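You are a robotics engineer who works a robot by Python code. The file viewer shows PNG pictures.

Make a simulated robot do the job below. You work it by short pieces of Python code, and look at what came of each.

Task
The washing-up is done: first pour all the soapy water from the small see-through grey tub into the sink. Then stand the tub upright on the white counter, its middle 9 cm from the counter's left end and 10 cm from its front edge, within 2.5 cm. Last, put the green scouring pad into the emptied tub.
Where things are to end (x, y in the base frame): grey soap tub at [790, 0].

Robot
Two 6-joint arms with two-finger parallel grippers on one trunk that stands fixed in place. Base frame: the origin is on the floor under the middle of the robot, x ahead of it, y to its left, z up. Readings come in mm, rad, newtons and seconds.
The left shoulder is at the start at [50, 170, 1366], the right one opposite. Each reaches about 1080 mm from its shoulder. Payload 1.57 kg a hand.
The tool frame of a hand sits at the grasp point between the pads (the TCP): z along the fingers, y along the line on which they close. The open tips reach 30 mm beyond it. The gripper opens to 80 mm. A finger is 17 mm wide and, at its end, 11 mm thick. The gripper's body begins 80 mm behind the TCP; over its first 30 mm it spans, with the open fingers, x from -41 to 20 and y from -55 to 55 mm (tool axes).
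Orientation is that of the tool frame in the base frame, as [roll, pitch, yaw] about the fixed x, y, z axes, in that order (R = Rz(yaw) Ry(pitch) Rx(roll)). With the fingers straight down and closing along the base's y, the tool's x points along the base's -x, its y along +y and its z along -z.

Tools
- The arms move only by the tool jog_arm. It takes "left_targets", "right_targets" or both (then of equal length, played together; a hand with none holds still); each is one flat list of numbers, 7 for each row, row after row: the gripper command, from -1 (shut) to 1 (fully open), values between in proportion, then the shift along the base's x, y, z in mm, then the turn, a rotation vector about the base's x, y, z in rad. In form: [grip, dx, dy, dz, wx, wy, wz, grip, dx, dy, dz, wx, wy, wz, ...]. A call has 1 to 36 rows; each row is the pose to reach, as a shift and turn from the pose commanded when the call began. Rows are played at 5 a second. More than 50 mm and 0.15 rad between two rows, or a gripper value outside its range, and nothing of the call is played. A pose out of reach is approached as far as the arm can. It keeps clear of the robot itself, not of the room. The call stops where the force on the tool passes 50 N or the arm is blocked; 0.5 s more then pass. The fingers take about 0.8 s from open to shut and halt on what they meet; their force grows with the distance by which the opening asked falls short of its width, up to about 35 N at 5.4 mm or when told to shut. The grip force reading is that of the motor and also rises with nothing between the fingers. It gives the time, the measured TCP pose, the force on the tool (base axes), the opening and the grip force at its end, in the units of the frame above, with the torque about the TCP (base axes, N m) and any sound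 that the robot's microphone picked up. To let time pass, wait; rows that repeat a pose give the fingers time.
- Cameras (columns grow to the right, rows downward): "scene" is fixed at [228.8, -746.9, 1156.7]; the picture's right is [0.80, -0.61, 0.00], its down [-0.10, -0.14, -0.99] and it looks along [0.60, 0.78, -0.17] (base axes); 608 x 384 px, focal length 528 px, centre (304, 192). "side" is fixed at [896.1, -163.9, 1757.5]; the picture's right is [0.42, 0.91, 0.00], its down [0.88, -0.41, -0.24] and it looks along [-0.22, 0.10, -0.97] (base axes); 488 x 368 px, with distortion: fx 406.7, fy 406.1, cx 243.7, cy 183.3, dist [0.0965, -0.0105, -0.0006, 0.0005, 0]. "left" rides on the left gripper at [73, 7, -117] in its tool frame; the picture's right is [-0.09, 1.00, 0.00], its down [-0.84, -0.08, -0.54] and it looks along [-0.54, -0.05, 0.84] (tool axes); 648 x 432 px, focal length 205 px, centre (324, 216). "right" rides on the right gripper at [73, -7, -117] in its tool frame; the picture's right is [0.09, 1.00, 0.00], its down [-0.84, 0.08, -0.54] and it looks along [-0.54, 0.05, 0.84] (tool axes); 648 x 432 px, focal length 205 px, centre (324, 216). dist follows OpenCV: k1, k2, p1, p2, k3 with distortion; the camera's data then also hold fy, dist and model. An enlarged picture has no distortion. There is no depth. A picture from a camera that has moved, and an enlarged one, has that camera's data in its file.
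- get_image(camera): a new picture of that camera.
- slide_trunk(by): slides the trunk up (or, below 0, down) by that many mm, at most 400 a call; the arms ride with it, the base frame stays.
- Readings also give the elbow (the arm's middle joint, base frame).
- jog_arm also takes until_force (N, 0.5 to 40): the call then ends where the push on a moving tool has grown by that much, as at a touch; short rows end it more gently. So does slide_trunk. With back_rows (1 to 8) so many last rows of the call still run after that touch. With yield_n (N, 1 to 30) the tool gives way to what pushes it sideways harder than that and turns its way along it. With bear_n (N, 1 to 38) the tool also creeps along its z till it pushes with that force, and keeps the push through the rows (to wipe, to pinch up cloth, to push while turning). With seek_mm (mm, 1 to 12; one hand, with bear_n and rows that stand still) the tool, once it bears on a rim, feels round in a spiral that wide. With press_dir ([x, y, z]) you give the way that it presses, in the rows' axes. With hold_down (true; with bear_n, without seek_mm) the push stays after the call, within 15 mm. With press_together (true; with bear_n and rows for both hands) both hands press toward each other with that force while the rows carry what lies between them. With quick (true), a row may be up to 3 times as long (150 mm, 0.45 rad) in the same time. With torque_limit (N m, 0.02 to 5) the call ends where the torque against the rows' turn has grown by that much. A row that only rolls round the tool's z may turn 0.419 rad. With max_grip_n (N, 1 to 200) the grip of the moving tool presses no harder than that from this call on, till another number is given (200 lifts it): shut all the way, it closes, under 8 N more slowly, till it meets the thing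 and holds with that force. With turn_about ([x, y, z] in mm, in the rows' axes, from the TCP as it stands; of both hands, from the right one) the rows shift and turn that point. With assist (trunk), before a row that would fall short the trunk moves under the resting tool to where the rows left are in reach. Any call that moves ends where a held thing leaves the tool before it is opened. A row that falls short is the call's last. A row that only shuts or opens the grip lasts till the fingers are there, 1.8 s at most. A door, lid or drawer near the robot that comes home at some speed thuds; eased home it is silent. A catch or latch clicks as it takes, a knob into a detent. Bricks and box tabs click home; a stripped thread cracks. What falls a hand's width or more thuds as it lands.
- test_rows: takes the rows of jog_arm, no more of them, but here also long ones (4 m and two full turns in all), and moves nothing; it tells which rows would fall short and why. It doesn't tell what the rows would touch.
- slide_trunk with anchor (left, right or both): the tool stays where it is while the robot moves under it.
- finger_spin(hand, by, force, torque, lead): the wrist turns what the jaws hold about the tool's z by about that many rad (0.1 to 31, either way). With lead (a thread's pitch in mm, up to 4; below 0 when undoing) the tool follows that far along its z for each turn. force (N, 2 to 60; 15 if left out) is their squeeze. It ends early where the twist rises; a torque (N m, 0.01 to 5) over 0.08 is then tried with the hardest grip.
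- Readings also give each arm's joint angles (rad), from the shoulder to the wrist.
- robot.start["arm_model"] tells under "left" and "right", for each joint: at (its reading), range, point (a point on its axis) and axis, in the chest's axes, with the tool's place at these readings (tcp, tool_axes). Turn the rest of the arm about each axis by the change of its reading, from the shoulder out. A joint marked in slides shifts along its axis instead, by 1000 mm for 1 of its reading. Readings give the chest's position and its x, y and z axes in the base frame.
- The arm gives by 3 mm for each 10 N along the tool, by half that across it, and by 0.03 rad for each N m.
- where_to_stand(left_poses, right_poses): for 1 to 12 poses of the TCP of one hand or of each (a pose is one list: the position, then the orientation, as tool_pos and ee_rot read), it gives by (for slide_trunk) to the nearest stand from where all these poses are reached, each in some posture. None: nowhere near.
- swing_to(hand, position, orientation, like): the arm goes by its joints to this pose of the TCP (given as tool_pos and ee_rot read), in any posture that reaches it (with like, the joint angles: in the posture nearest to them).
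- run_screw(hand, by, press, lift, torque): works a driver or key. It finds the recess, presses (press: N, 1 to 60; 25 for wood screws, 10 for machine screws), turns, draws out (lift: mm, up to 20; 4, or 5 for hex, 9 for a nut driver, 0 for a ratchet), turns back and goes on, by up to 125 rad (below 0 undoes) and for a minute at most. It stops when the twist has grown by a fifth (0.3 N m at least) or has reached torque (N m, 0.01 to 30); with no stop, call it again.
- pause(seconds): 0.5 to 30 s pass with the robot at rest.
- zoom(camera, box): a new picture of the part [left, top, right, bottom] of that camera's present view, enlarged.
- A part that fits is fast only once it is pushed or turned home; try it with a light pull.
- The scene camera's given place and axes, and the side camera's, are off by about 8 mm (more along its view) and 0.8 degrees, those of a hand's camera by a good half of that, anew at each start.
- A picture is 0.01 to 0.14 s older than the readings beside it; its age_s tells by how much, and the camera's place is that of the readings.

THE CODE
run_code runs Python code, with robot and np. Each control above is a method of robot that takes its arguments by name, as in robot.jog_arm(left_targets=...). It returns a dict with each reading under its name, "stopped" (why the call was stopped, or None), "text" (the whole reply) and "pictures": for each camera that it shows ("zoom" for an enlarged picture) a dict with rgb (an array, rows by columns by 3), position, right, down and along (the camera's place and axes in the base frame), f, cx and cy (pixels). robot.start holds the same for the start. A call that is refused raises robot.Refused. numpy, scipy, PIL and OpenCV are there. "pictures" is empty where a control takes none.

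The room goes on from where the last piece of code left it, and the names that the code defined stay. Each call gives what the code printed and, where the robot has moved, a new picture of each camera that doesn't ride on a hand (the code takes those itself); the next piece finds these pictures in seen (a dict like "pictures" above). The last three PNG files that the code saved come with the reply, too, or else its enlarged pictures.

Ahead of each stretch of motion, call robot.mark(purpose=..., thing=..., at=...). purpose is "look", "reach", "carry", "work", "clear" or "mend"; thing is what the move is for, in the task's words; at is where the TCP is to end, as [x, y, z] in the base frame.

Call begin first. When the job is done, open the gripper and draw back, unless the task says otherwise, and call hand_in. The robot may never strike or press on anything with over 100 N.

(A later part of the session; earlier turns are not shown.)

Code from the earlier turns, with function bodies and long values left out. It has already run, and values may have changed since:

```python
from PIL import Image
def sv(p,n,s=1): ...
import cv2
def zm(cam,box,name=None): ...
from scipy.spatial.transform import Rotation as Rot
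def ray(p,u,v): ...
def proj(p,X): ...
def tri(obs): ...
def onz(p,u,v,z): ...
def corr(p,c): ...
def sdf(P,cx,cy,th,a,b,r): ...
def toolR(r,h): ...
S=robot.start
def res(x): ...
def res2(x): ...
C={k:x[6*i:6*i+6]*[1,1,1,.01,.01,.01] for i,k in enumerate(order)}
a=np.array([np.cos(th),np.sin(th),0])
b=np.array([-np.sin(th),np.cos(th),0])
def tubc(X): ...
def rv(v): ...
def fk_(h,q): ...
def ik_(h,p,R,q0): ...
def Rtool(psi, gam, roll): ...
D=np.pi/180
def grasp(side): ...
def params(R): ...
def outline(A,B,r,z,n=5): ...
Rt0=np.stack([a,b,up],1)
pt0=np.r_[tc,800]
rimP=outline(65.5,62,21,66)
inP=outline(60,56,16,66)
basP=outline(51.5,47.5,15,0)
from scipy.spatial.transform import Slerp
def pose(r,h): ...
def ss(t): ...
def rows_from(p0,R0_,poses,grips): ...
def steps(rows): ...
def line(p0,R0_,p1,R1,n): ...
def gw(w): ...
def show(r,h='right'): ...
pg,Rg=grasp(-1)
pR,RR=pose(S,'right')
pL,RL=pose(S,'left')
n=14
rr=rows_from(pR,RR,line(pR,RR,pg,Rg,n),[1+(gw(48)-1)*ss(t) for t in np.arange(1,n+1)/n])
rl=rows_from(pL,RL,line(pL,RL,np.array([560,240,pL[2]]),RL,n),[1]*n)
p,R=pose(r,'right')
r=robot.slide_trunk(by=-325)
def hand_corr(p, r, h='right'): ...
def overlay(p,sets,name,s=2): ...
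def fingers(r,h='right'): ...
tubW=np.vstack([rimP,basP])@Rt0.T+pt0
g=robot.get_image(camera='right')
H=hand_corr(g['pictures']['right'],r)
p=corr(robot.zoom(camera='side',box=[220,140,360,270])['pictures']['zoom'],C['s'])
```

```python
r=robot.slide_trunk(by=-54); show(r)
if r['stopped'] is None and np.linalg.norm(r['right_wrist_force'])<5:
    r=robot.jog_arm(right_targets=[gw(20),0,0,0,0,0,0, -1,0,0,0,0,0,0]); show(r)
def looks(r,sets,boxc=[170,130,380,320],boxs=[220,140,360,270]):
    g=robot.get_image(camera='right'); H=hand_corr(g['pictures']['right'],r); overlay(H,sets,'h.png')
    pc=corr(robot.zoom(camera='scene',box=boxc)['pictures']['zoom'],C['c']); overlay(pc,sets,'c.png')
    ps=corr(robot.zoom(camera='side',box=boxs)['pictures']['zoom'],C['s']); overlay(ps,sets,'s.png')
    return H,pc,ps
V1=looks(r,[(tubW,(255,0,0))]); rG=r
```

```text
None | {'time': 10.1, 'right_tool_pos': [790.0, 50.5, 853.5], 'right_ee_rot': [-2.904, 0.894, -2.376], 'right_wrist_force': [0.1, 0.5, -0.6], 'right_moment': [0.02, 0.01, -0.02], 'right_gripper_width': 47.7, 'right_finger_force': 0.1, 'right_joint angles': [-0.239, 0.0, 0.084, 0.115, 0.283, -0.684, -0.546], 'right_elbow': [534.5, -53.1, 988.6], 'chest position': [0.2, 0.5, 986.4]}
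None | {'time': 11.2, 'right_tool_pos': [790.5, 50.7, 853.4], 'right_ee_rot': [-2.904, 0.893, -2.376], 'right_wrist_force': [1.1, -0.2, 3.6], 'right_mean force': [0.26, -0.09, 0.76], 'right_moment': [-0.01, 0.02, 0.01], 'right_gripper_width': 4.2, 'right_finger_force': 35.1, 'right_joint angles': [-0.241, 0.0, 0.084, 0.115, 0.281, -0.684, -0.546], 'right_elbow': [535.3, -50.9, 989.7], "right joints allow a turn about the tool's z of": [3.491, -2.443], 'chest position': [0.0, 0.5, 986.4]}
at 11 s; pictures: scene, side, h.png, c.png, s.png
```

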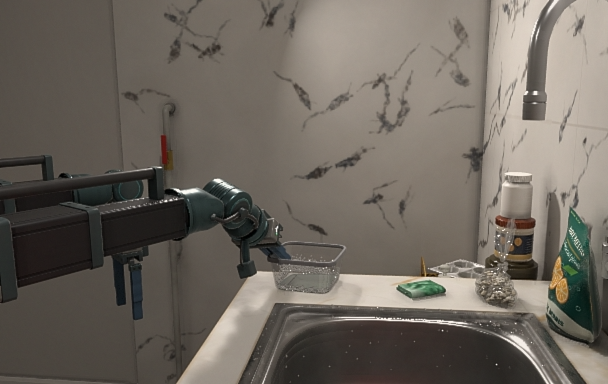

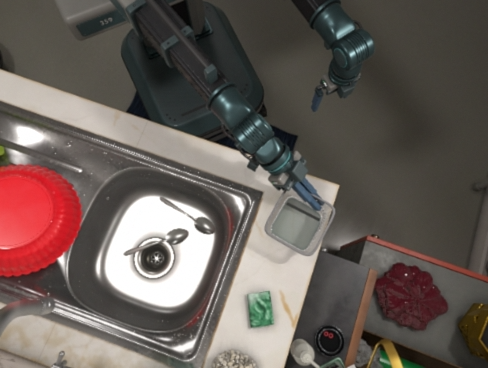

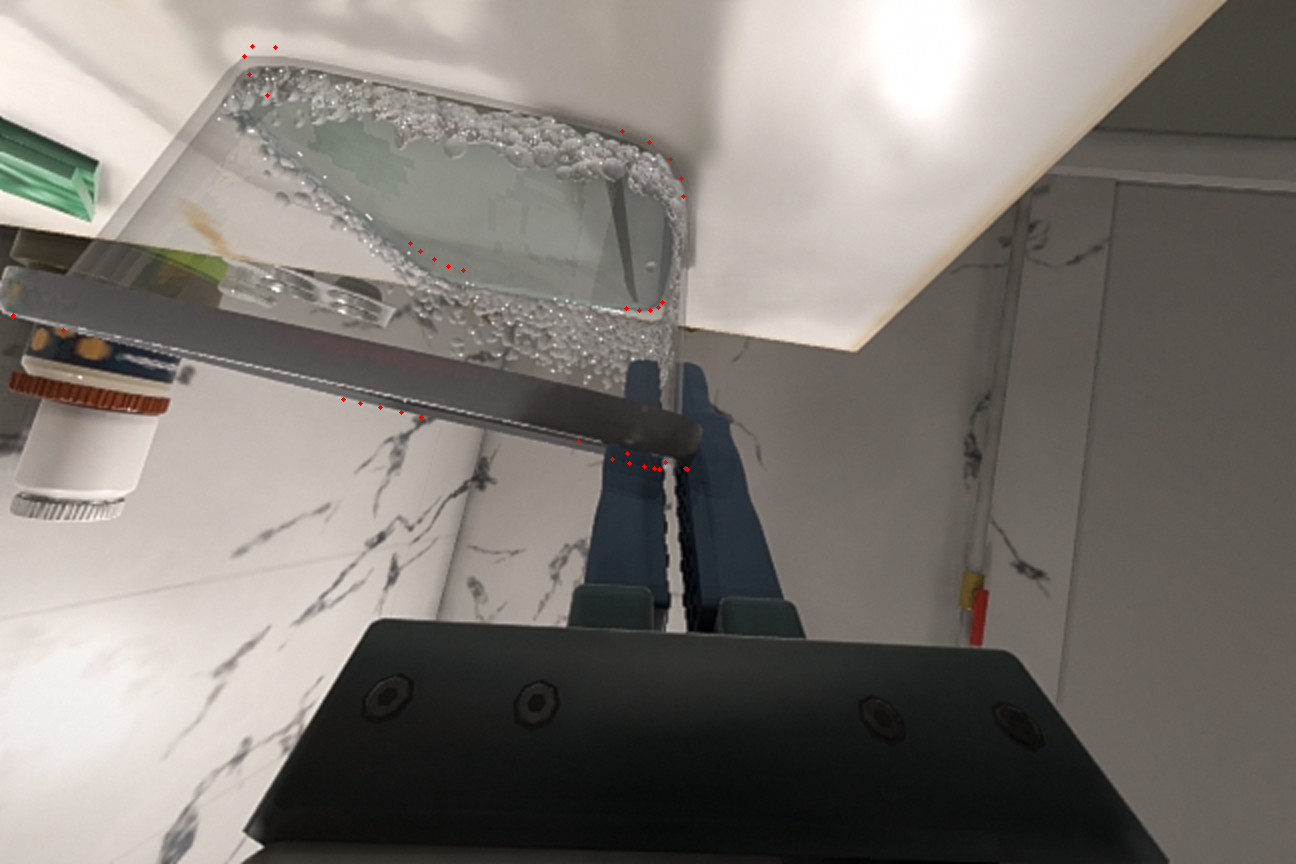

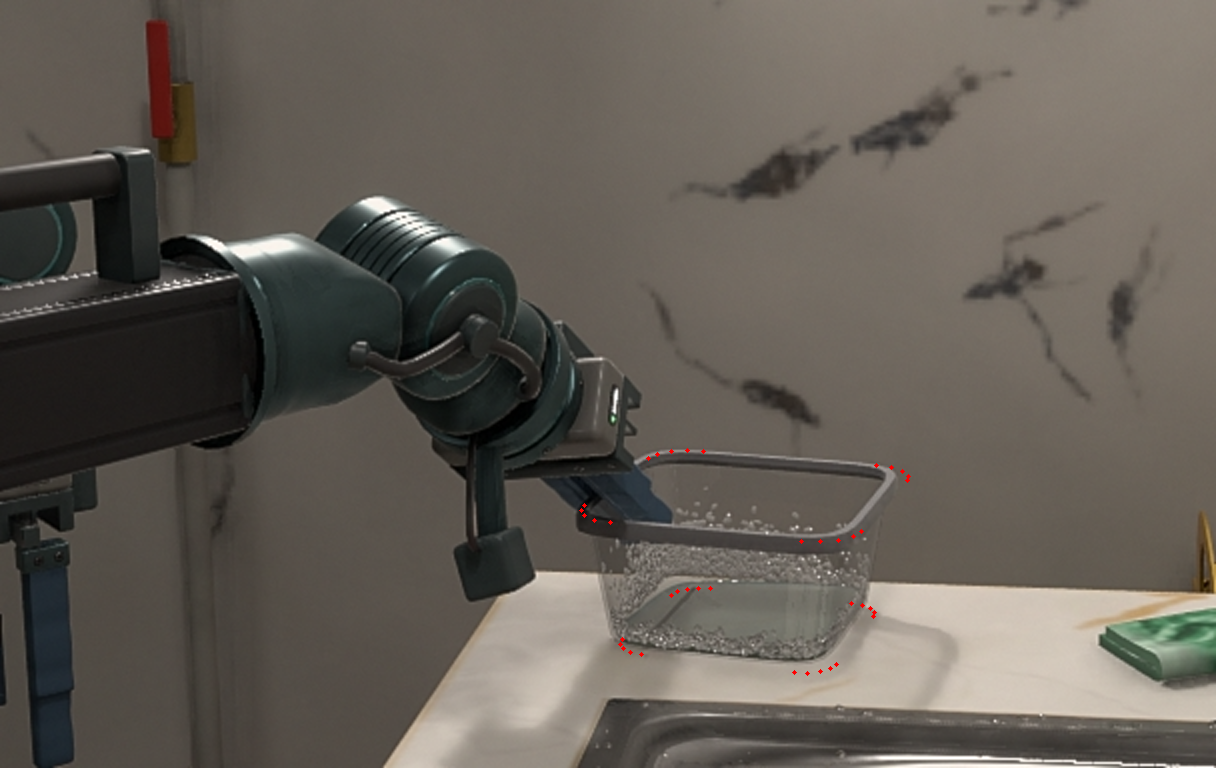

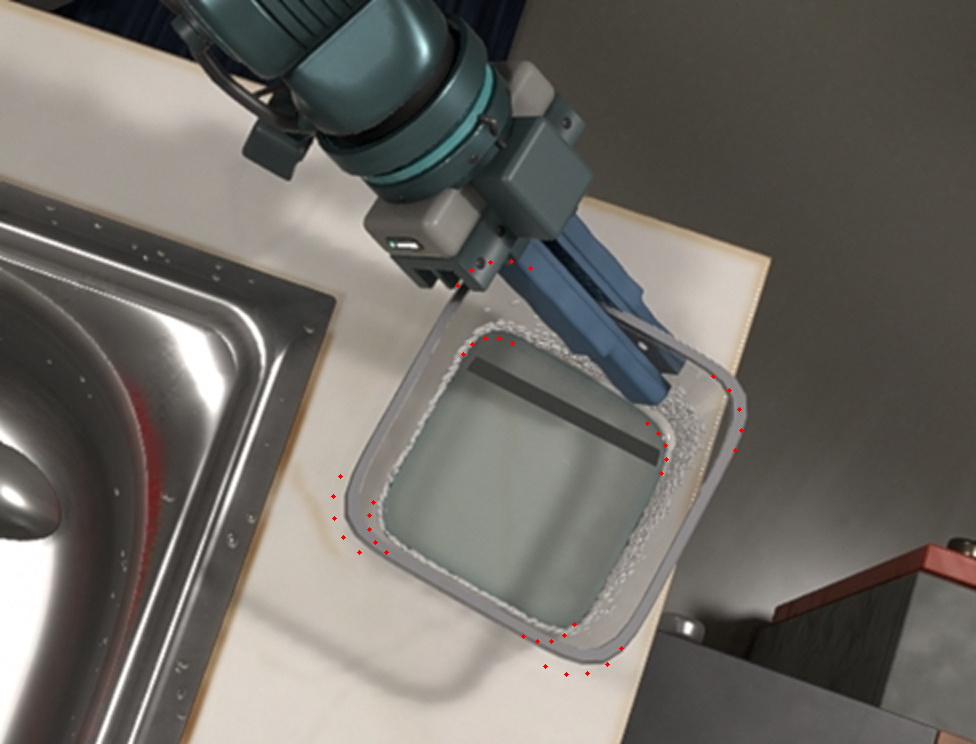

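```python
robot.mark(purpose='carry',thing='grey soap tub',at=[670,-300,898])
r=robot.slide_trunk(by=45); show(r)
pG,RG=pose(rG,'right')
# tub as seen after the grip: a little shifted and turned
Rt1=rv([0,0,2*D])@Rt0; pt1=pt0-3*a+2*b+[0,0,1]
Tr=RG.T@Rt1; Tp=RG.T@(pt1-pG)
def tubnow(r):
    p,R=pose(r,'right'); return np.vstack([rimP,basP+[0,0,2]])@(R@Tr).T+p+R@Tp
V2=looks(r,[(tubnow(r),(255,0,0))]); rL=r
```

```text
None | {'time': 12.4, 'right_tool_pos': [791.6, 51.3, 896.9], 'right_ee_rot': [-2.905, 0.896, -2.376], 'right_wrist_force': [-0.4, -0.8, -1.3], 'right_moment': [0.03, 0.04, 0.0], 'right_gripper_width': 4.2, 'right_finger_force': 34.7, 'right_joint angles': [-0.239, 0.0, 0.084, 0.115, 0.284, -0.684, -0.546], 'right_elbow': [534.6, -49.7, 1031.2], 'chest position': [0.0, 0.3, 1032.5]}
at 12 s; pictures: scene, side, h.png, c.png, s.png
```

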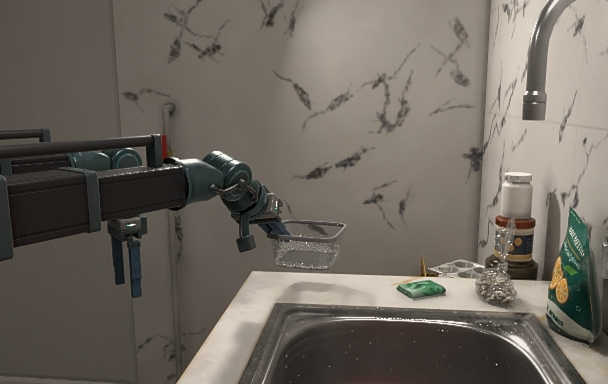

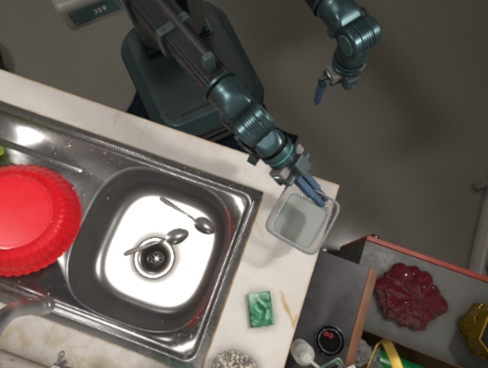

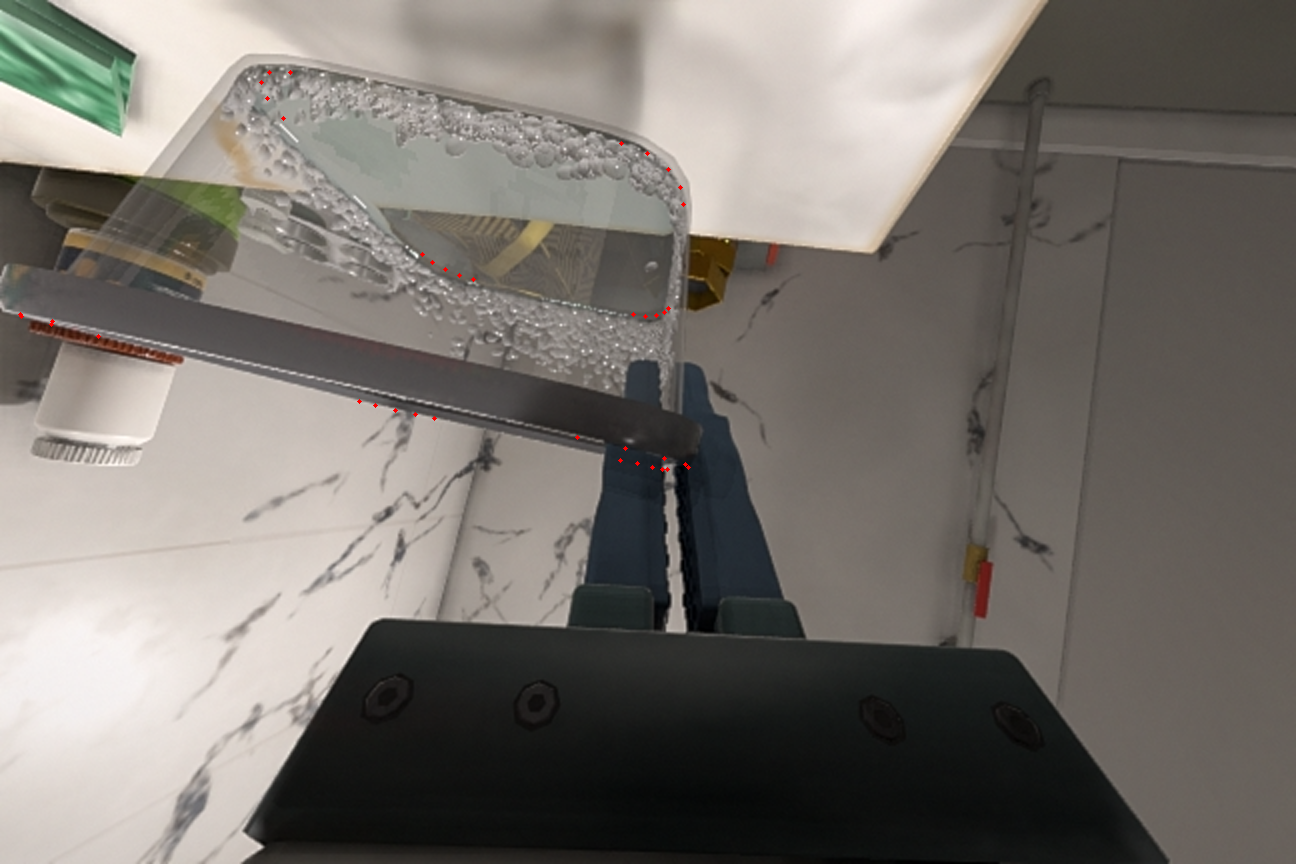

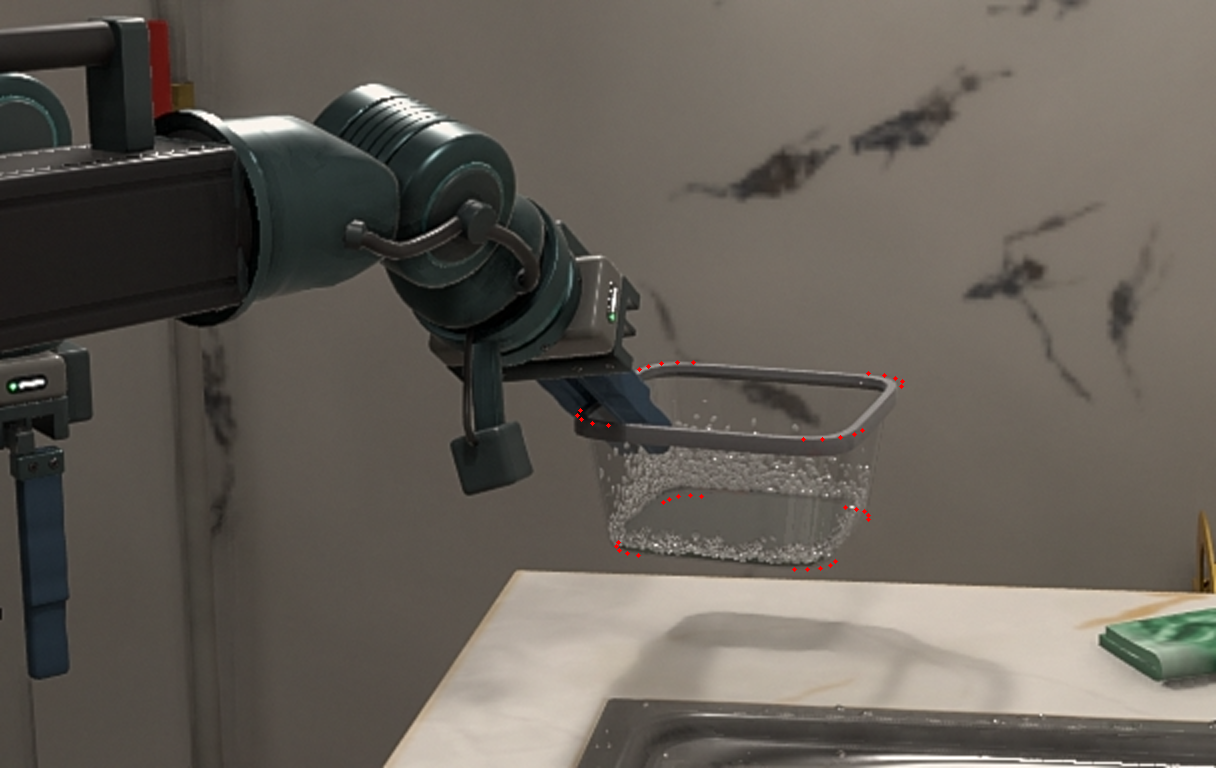

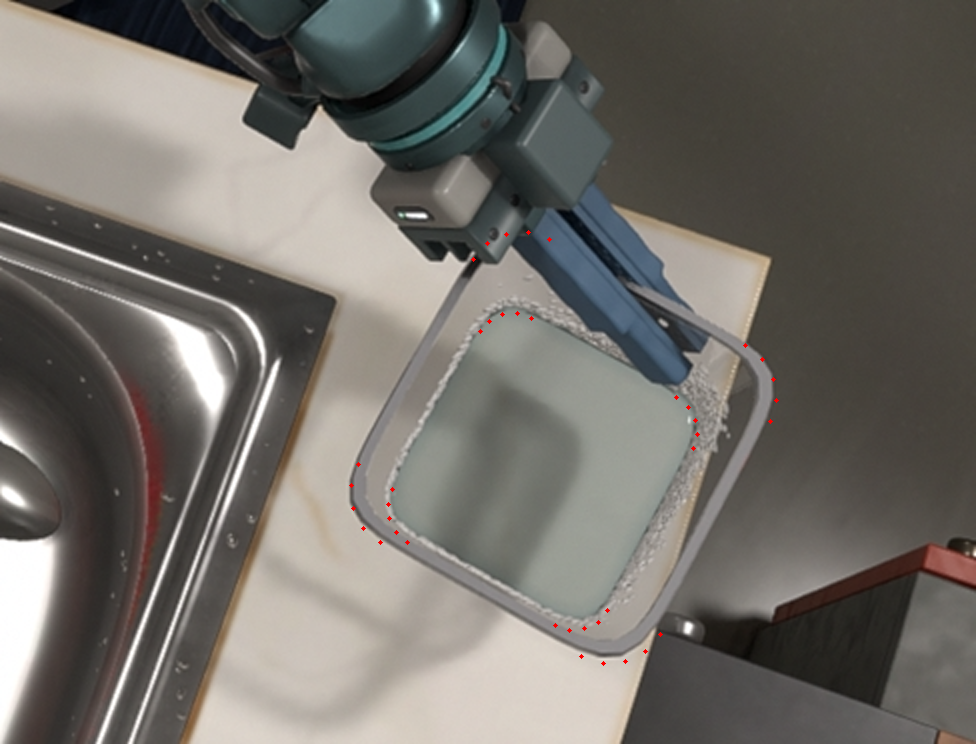

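```python
p1,R1=pose(rL,'right'); pa=params(R1); zw=p1[2]-220*R1[2,2]
lip=Tr@np.array([55,51,66])+Tp
LIP=np.array([748,-318])
def pourpose(s):
    R=Rtool(12*D,pa[1]+(73*D-pa[1])*ss(s*1.15),pa[2]+150*D*s)
    p=np.r_[LIP-(R@lip)[:2],zw+220*R[2,2]]; return p,R
pc0,Rc0=pourpose(0)
carry=line(p1,R1,pc0,Rc0,14); rc=rows_from(p1,R1,carry,[-1]*14); print(steps(rc))
# speed: quick till the water nears the lip, slow while it runs, then on to drain
sg=np.linspace(0,1,400); w=1/(0.135-0.08*np.exp(-((sg-0.5)/0.17)**2)); w*=1+1.2*np.exp(-sg/0.025)+1.2*np.exp(-(1-sg)/0.025)
cum=np.r_[0,np.cumsum(w[1:])]; cum/=cum[-1]
NS=31; sv_=np.interp(np.arange(1,NS+1)/NS,cum,sg)
pour=[pourpose(s) for s in sv_]
q=np.array(rL['right_joint angles'])
for (p,R) in [(pc0,Rc0)]+pour[1::2]+pour[-1:]:
    q=ik_('right',p,R,q); Rt=R@Tr; pt=p+R@Tp; rim_=inP@Rt.T+pt; allp=np.vstack([rimP,basP])@Rt.T+pt
    print(round(np.arccos(Rt[2,2])/D),p,'lip',rim_[rim_[:,2].argmin()],'zmin',round(allp[:,2].min()),'cam',p+R@[90,-7,-125],np.round(q[[0,4,5,6]]/D),round(q[2]*2,3))
print(steps(rows_from(pc0,Rc0,pour,[-1]*NS)))
print(robot.test_rows(right_targets=rows_from(p1,R1,carry+pour[1::2]+pour[-1:],[-1]*40))['text'])
```

```text
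(14, np.float64(32.8), np.float64(0.027))
0 [ 662.4 -228.9  896.9] lip [ 647.3 -350.7  910.2] zmin 844 cam [ 518.3 -283.5  903.6] [ 12.  28. -44. -47.] 0.05
8 [ 671.7 -219.8  897.8] lip [ 661.3 -346.   894.8] zmin 831 cam [ 522.9 -260.4  901.6] [ 11.  27. -43. -36.] 0.057
18 [ 685.7 -212.3  901.9] lip [ 658.3 -333.2  876.3] zmin 817 cam [ 532.9 -232.7  902.4] [ 10.  27. -41. -22.] 0.066
29 [ 699.7 -211.   908.6] lip [ 657.1 -320.3  861. ] zmin 808 cam [ 545.5 -211.3  907.5] [ 10.  29. -39. -10.] 0.076
39 [ 711.2 -215.3  916.4] lip [ 657.5 -309.   850.2] zmin 805 cam [ 557.9 -198.3  916.1] [ 10.  32. -38.  -1.] 0.083
48 [ 719.1 -222.7  923.7] lip [ 658.7 -300.5  844.1] zmin 806 cam [ 567.9 -192.9  925.9] [ 11.  35. -36.   6.] 0.088
55 [ 724.3 -230.6  929.6] lip [ 736.6 -317.6  840.4] zmin 809 cam [ 575.2 -191.9  935. ] [ 12.  38. -36.  10.] 0.092
60 [ 727.9 -238.3  934.5] lip [ 736.7 -316.7  837.2] zmin 812 cam [ 580.7 -193.3  943.3] [ 13.  41. -35.  14.] 0.095
65 [ 730.7 -246.3  938.9] lip [ 736.7 -315.8  835. ] zmin 815 cam [ 585.4 -196.2  951.5] [ 14.  43. -35.  17.] 0.098
70 [ 733.1 -255.3  943.4] lip [ 736.9 -315.   833.4] zmin 820 cam [ 589.9 -200.8  960.5] [ 15.  46. -35.  20.] 0.1
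76 [ 735.5 -267.   948.5] lip [ 737.  -314.2  832.5] zmin 826 cam [ 594.8 -208.2  971.7] [ 16.  49. -35.  23.] 0.104
84 [ 738.  -283.   954.4] lip [ 742.9 -315.9  832.8] zmin 827 cam [ 600.6 -220.8  986.5] [ 18.  53. -36.  28.] 0.109
93 [ 740.5 -304.8  960.6] lip [ 743.  -315.1  835. ] zmin 829 cam [ 607.6 -240.9 1005.5] [ 20.  58. -37.  35.] 0.117
102 [ 743.4 -330.6  965.1] lip [ 743.2 -314.4  840.1] zmin 834 cam [ 615.9 -269.  1026.3] [ 23.  61. -38.  44.] 0.128
111 [ 746.6 -356.7  966.2] lip [ 748.2 -317.9  847.6] zmin 842 cam [ 626.  -302.  1045.1] [ 25.  63. -40.  55.] 0.141
117 [ 748.3 -378.6  966.2] lip [ 748.2 -317.9  857.2] zmin 852 cam [ 634.2 -333.4 1059.6] [ 27.  64. -42.  65.] 0.152
119 [ 748.4 -385.1  966.2] lip [ 748.1 -317.8  861.1] zmin 856 cam [ 636.5 -343.6 1063.7] [ 28.  64. -43.  69.] 0.155
(31, np.float64(13.4), np.float64(0.117))
every row is in reach
at 12 s; pictures: scene, side
```

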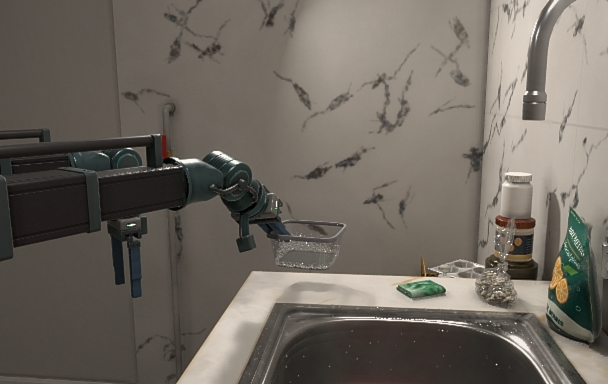

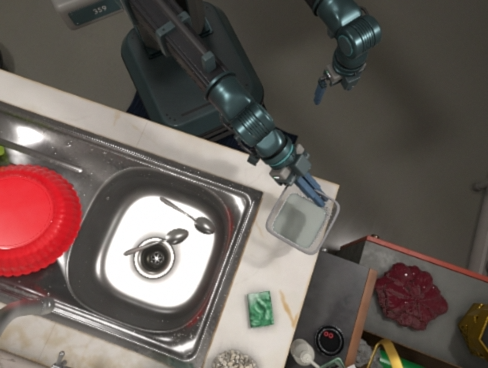

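```python
robot.mark(purpose='carry',thing='grey soap tub',at=[float(v) for v in pc0])
r=robot.jog_arm(right_targets=rc); show(r)
p,R=pose(r,'right')
if r['stopped'] is None and np.linalg.norm(p-pc0)<8 and r['right_gripper_width']>3:
    robot.mark(purpose='work',thing='soapy water, poured from the grey soap tub into the sink',at=[float(v) for v in pour[-1][0]])
    r=robot.jog_arm(right_targets=rows_from(pc0,Rc0,pour+[pour[-1]]*5,[-1]*(NS+5))); show(r)
V3=looks(r,[],boxc=[330,130,608,384],boxs=[80,150,280,330]); rP=r
```

```text
None | {'time': 15.6, 'right_tool_pos': [662.0, -228.2, 897.5], 'right_ee_rot': [-2.909, 0.897, -2.635], 'right_wrist_force': [-0.6, 1.0, -0.5], 'right_moment': [0.01, 0.01, -0.03], 'right_gripper_width': 4.1, 'right_finger_force': 35.2, 'right_joint angles': [0.215, 0.0, 0.01, 0.038, 0.496, -0.761, -0.824], 'right_elbow': [392.2, -242.6, 1032.4], "right joints allow a turn about the tool's z of": [3.84, -2.094], 'chest position': [-0.3, 0.0, 1032.5]}
None | {'time': 22.9, 'right_tool_pos': [748.3, -385.0, 966.3], 'right_ee_rot': [2.013, -0.809, 1.447], 'right_wrist_force': [-0.2, 0.2, -0.1], 'right_mean force': [0.16, 0.14, -0.39], 'right_moment': [-0.03, 0.04, 0.0], 'right_gripper_width': 3.3, 'right_finger_force': 34.5, 'right_joint angles': [0.483, 0.0, 0.065, 0.091, 1.121, -0.74, 1.201], 'right_elbow': [455.4, -380.1, 1031.0], "right joints allow a turn about the tool's z of": [1.745, -4.189], 'chest position': [0.2, -0.3, 1032.4]}
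at 23 s; pictures: scene, side, h.png, c.png, s.png
```

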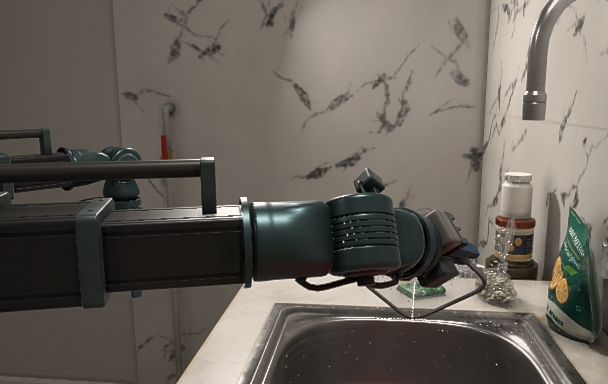

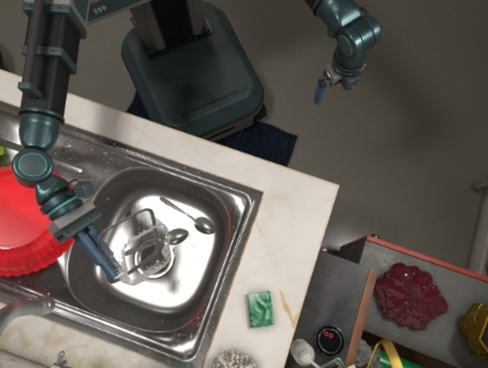

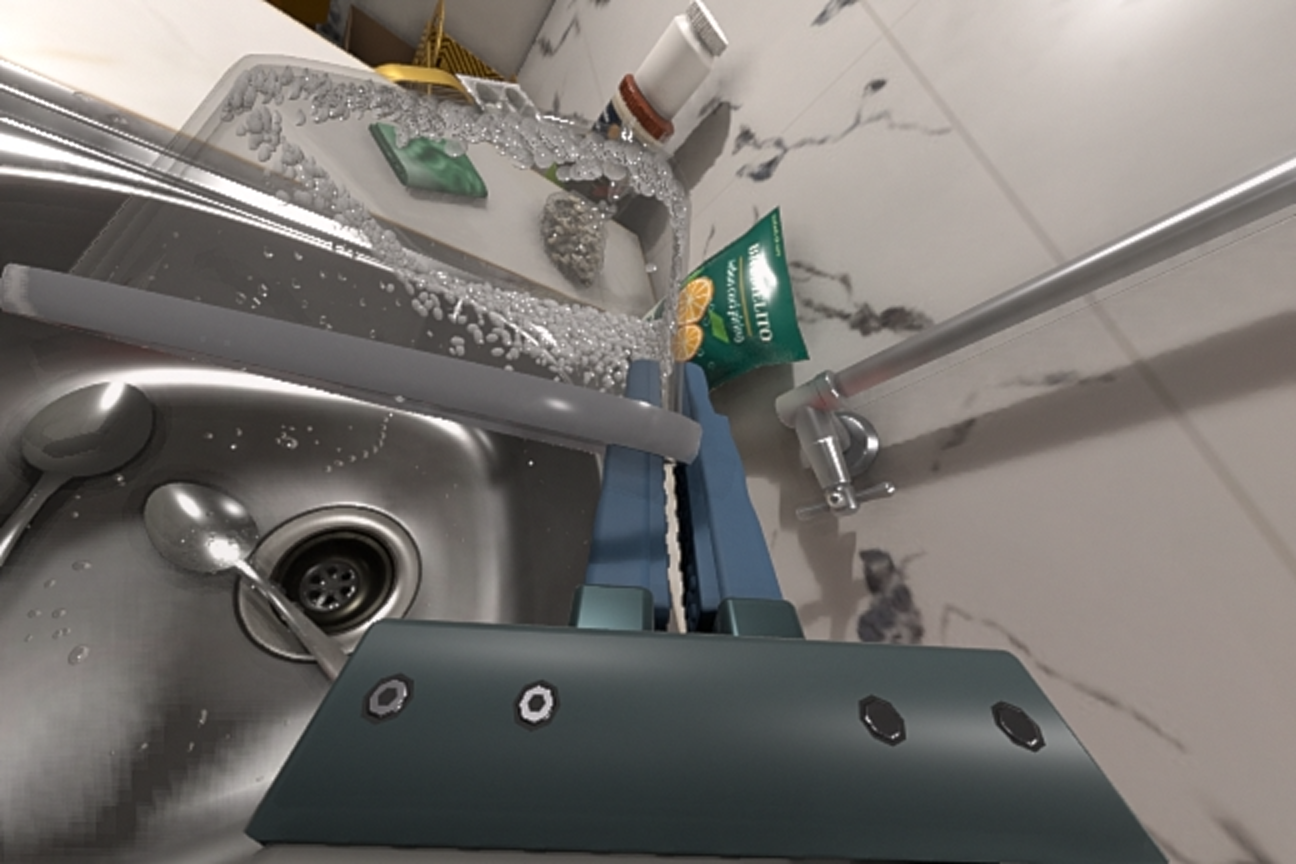

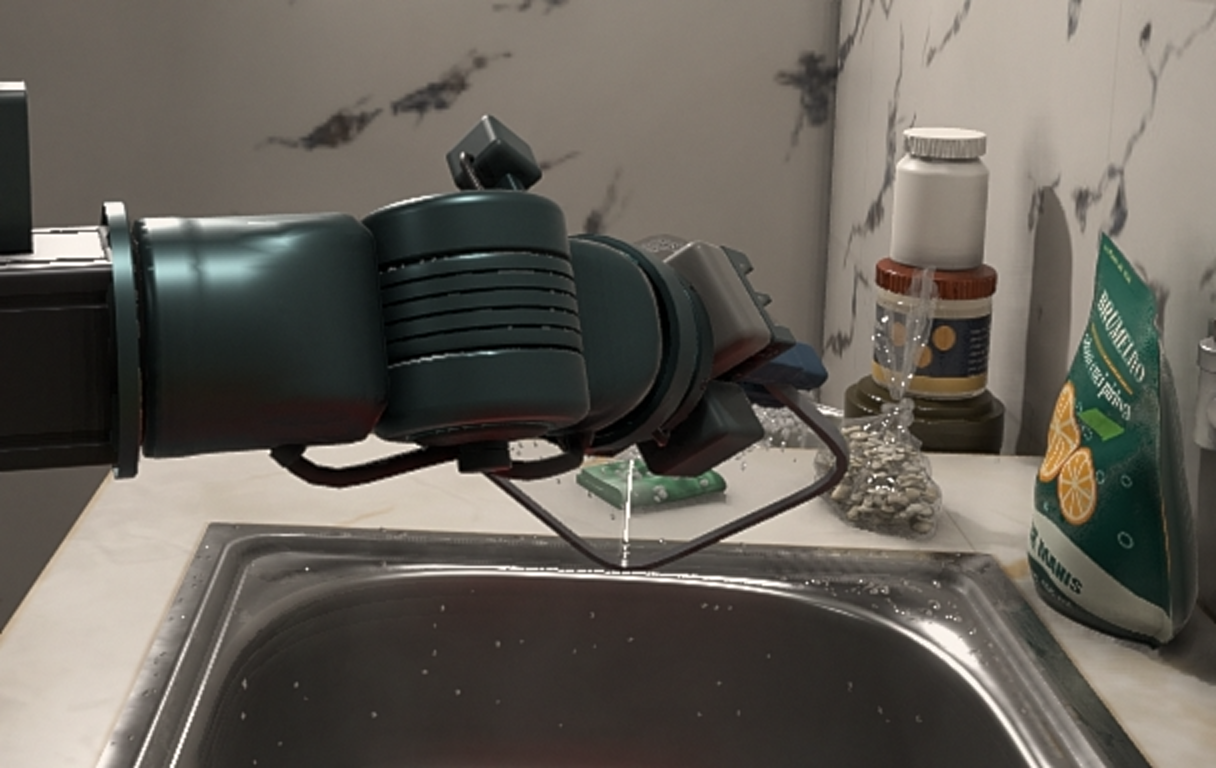

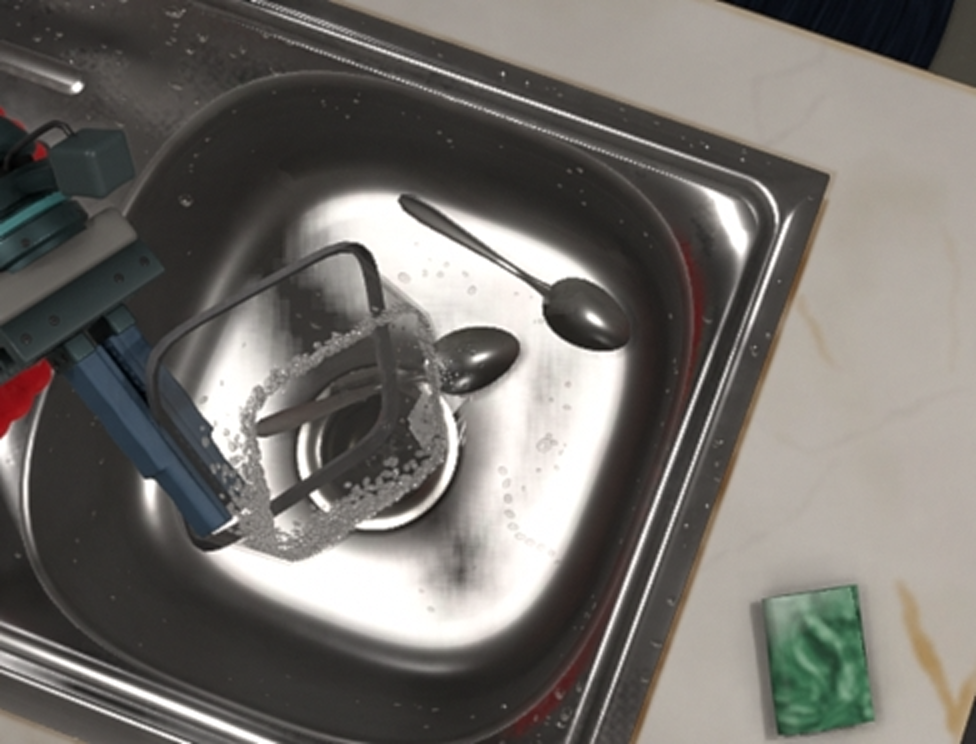

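```python
p=zm('scene',[365,270,465,345]); sv(p,'c.png',2)
p=zm('right',[100,100,300,260]); sv(p,'h.png',2)
p=zm('side',[110,200,180,285]); sv(p,'s.png',2)
```

```text
None (384, 608, 3) {'position': array([ 228.8, -746.9, 1156.7]), 'right': array([ 0.8, -0.6,  0. ]), 'down': array([-0.1, -0.1, -1. ]), 'along': array([ 0.6,  0.8, -0.2]), 'f': 2700.9, 'cx': -264.3, 'cy': -399.4, 'age_s': 0.045}
None (432, 648, 3) {'position': array([ 642.1, -353.5, 1048.9]), 'right': array([ 0.4, -0.6,  0.7]), 'down': array([-0.6, -0.7, -0.4]), 'along': array([ 0.8, -0.2, -0.6]), 'f': 553.7, 'cx': 658.8, 'cy': 313.2, 'age_s': 0.053}
None (372, 488, 3) {'position': array([ 896.1, -163.9, 1757.5]), 'right': array([0.4, 0.9, 0. ]), 'down': array([ 0.9, -0.4, -0.2]), 'along': array([-0.2,  0.1, -1. ]), 'f': 1791.2, 'cx': 674.6, 'cy': -73.0, 'age_s': 0.04}
at 23 s; pictures: c.png, h.png, s.png
```

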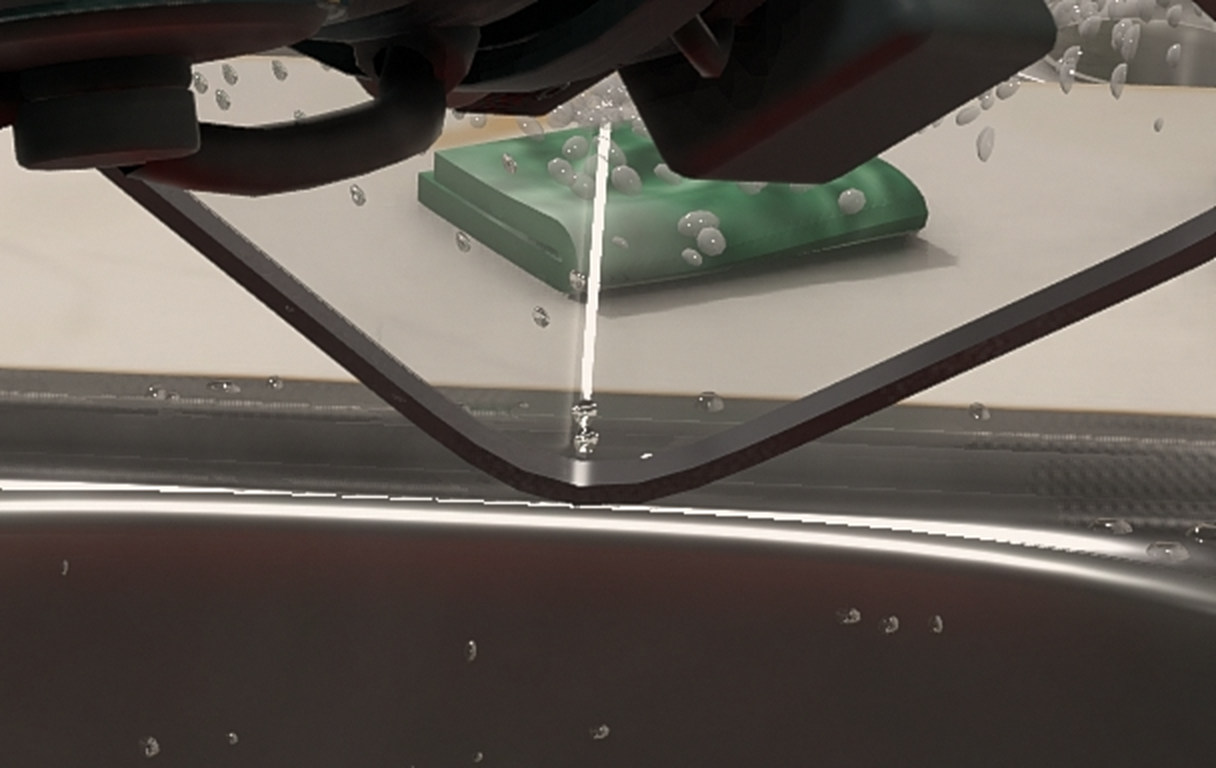

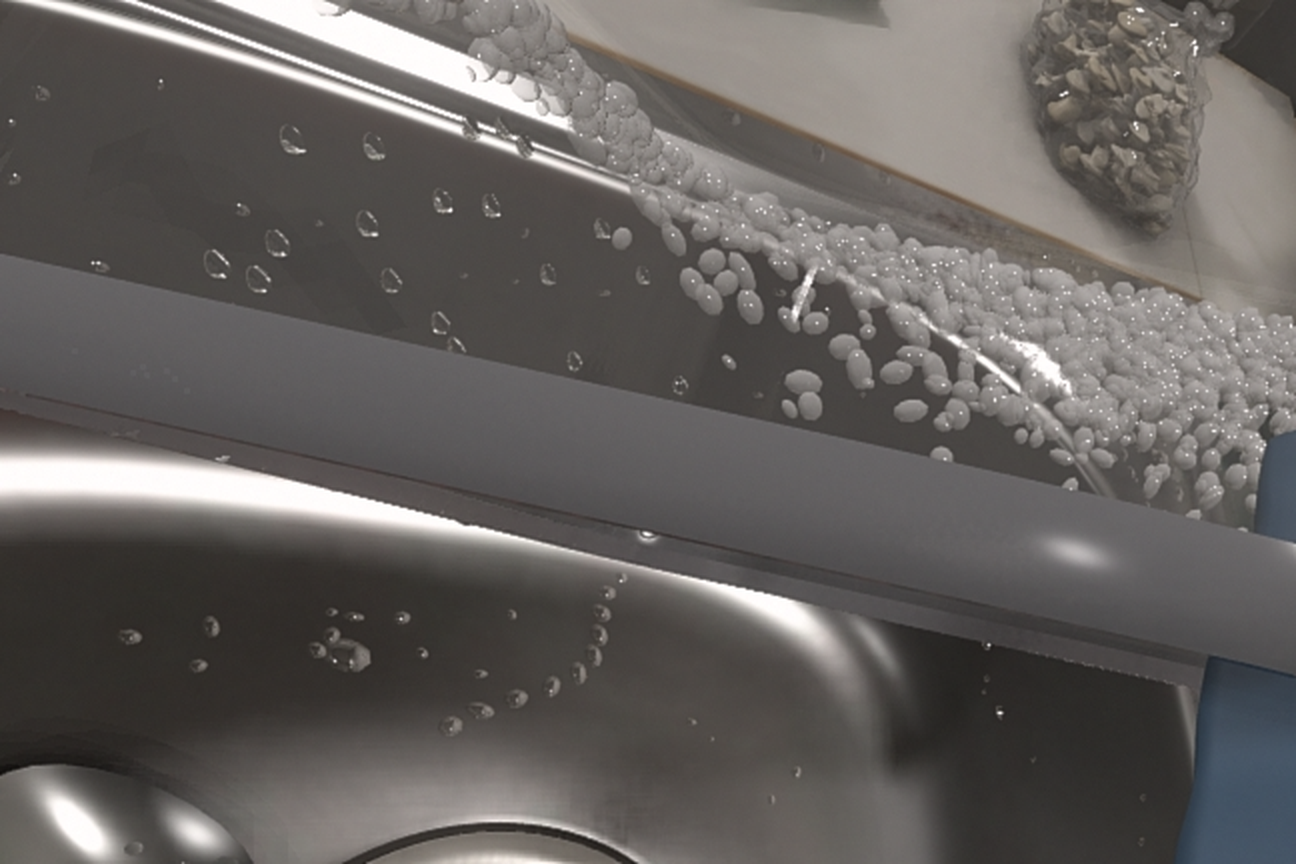

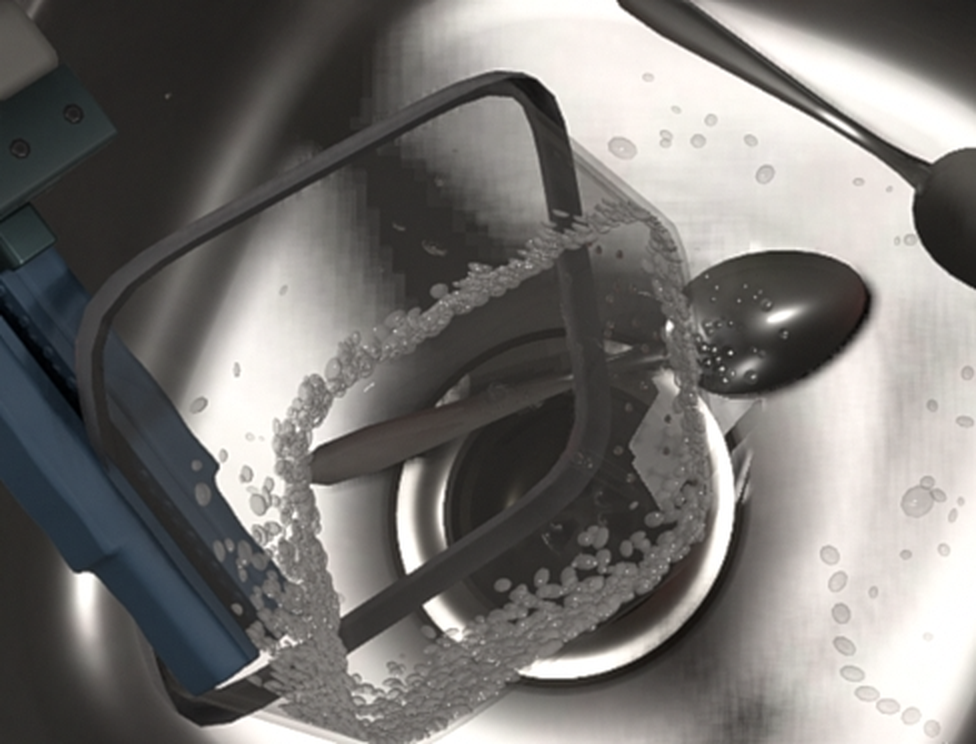

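```python
pP,RP=pose(rP,'right'); paP=params(RP); 
if paP[2]<0: paP[2]+=2*np.pi
Tp2=Tp+Tr@np.array([-1.5,0,0])
RT=rv([0,0,10*D])@RG; paT=params(RT)
TGT=np.array([789.5,2.0]); pT=np.r_[TGT-(RT@Tp2)[:2],zw+220*RT[2,2]]
def trap(t,e=0.2):
    t=np.clip(t,0,1); v=1/(1-e)
    return np.where(t<e,v*t*t/(2*e),np.where(t>1-e,1-v*(1-t)**2/(2*e),v*(t-e/2)))
mid=Tp2+Tr@np.array([0,0,35]); c0=(pP+RP@mid)[:2]; c1=(pT+RT@mid)[:2]
N=30; back=[]
for i in range(1,N+1):
    u=float(trap(i/23,0.17)); w=ss((i-12)/(N-12)); g_=ss((i-6)/(N-8))
    R=Rtool(paP[0]+(paT[0]-paP[0])*w,paP[1]+(paT[1]-paP[1])*g_,paP[2]+(paT[2]-paP[2])*u)
    cxy=c0+(c1-c0)*w+np.array([-25,25])*ss(i/14)*(1-w)
    back.append((np.r_[cxy-(R@mid)[:2],zw+220*R[2,2]],R))
q=np.array(rP['right_joint angles'])
for p,R in back[1::2]:
    q=ik_('right',p,R,q); Rt=R@Tr; allp=np.vstack([rimP,basP])@Rt.T+p+R@Tp2
    print(round(np.arccos(Rt[2,2])/D),p,'low',allp[allp[:,2].argmin()],'cam',p+R@[90,-7,-125],np.round(q[[0,4,5,6]]/D),round(q[2]*2,3))
rb=rows_from(pP,RP,back,[-1]*N); print(steps(rb),pT)
print(robot.test_rows(right_targets=rb)['text'])
```

```text
117 [ 747.7 -381.9  965.5] low [ 750.1 -321.6  851.6] cam [ 633.8 -335.9 1058.8] [ 28.  64. -42.  65.] 0.153
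110 [ 745.9 -371.7  965.5] low [ 750.1 -334.7  842.1] cam [ 625.3 -316.1 1043.9] [ 27.  63. -42.  54.] 0.147
100 [ 742.  -355.4  965.5] low [ 744.8 -345.7  835.5] cam [ 613.  -292.6 1021.9] [ 25.  63. -40.  39.] 0.136
89 [ 736.7 -336.2  963.8] low [ 745.9 -359.5  835.8] cam [ 600.3 -272.6  997.7] [ 24.  61. -39.  25.] 0.124
76 [ 731.1 -315.9  959.1] low [ 760.3 -302.2  839. ] cam [ 588.8 -258.2  972.7] [ 22.  58. -38.  12.] 0.112
63 [ 726.2 -296.5  952. ] low [ 696.6 -289.4  830.3] cam [ 578.9 -251.   949.3] [ 20.  54. -37.   1.] 0.103
49 [ 724.3 -269.7  943.5] low [ 697.5 -297.1  824. ] cam [ 572.9 -244.1  929.6] [ 17.  49. -37. -10.] 0.097
35 [ 725.  -229.   934.1] low [ 700.9 -287.9  825.2] cam [ 572.1 -231.1  915. ] [ 13.  44. -37. -21.] 0.095
22 [ 725.5 -179.6  924.7] low [ 717.2 -266.5  833.6] cam [ 576.3 -214.3  906.6] [  8.  39. -38. -33.] 0.096
10 [ 725.7 -128.   915.8] low [ 733.5 -231.9  846.5] cam [ 587.2 -194.8  904.4] [  3.  35. -40. -44.] 0.101
4 [729.7 -78.5 908. ] low [ 744.3 -181.5  852. ] cam [ 602.7 -165.8  904.9] [ -1.  32. -41. -50.] 0.114
2 [737.2 -32.1 901.9] low [712.9 -78.5 848.1] cam [ 617.4 -129.1  904.3] [ -5.  30. -43. -49.] 0.133
0 [744.1   6.9 897.9] low [721.4 -41.4 845.1] cam [630.1 -96.7 903.7] [ -8.  29. -44. -49.] 0.152
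0 [748.8  33.8 896.4] low [846.4 -22.6 844. ] cam [639.1 -74.3 903.5] [-10.  29. -44. -49.] 0.165
0 [750.5  43.7 896.4] low [849.  -11.1 844. ] cam [642.4 -66.  903.5] [-11.  29. -44. -49.] 0.169
(30, np.float64(26.3), np.float64(0.158)) [750.5  43.7 896.4]
every row is in reach
at 23 s; pictures: scene, side
```

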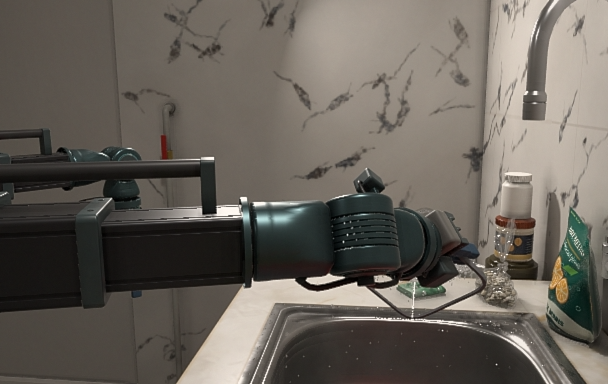

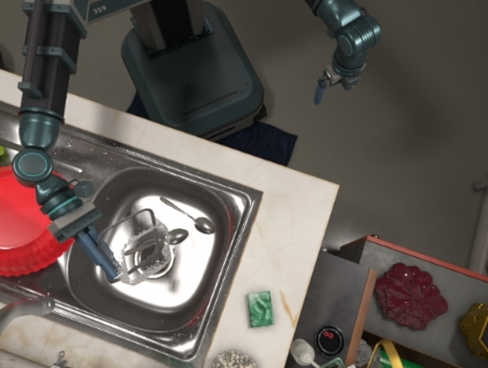

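```python
N=32; back=[]
for i in range(1,N+1):
    u=float(trap(i/25,0.16)); w=ss((i-14)/(N-14)); g_=ss((i-7)/(N-9))
    R=Rtool(paP[0]+(paT[0]-paP[0])*w,paP[1]+(paT[1]-paP[1])*g_,paP[2]+(paT[2]-paP[2])*u)
    cxy=c0+(c1-c0)*w+np.array([-25,25])*ss(i/15)*(1-w)
    back.append((np.r_[cxy-(R@mid)[:2],zw+220*R[2,2]],R))
zmin=min((np.vstack([rimP,basP])@(R@Tr).T+p+R@Tp2)[:,2].min() for p,R in back)
rb=rows_from(pP,RP,back,[-1]*N); st=steps(rb); print(st,zmin)
assert st[2]<0.15 and zmin>818
robot.mark(purpose='carry',thing='grey soap tub',at=[float(pT[0]),float(pT[1]),853.0])
r=robot.jog_arm(right_targets=rb); show(r); rB=r
Tp=Tp2
V4=looks(r,[(tubnow(r),(255,0,0))])
p,R=pose(r,'right'); print('tub',p+R@Tp,(R@Tr)[:,2]*100)
```

```text
(32, np.float64(25.7), np.float64(0.146)) 823.9423261515742
None | {'time': 29.8, 'right_tool_pos': [748.9, 43.5, 895.6], 'right_ee_rot': [-2.907, 0.892, -2.207], 'right_wrist_force': [-0.1, 0.0, 0.4], 'right_moment': [0.03, 0.02, 0.0], 'right_gripper_width': 3.3, 'right_finger_force': 35.3, 'right_joint angles': [-0.194, 0.0, 0.073, 0.096, 0.508, -0.771, -0.846], 'right_elbow': [508.6, -81.7, 1031.7], "right joints allow a turn about the tool's z of": [3.84, -2.094], 'chest position': [1.6, -0.9, 1031.8]}
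tub [787.7   1.7 843.1] [  0.2  -0.  100. ]
at 30 s; pictures: scene, side, h.png, c.png, s.png
```

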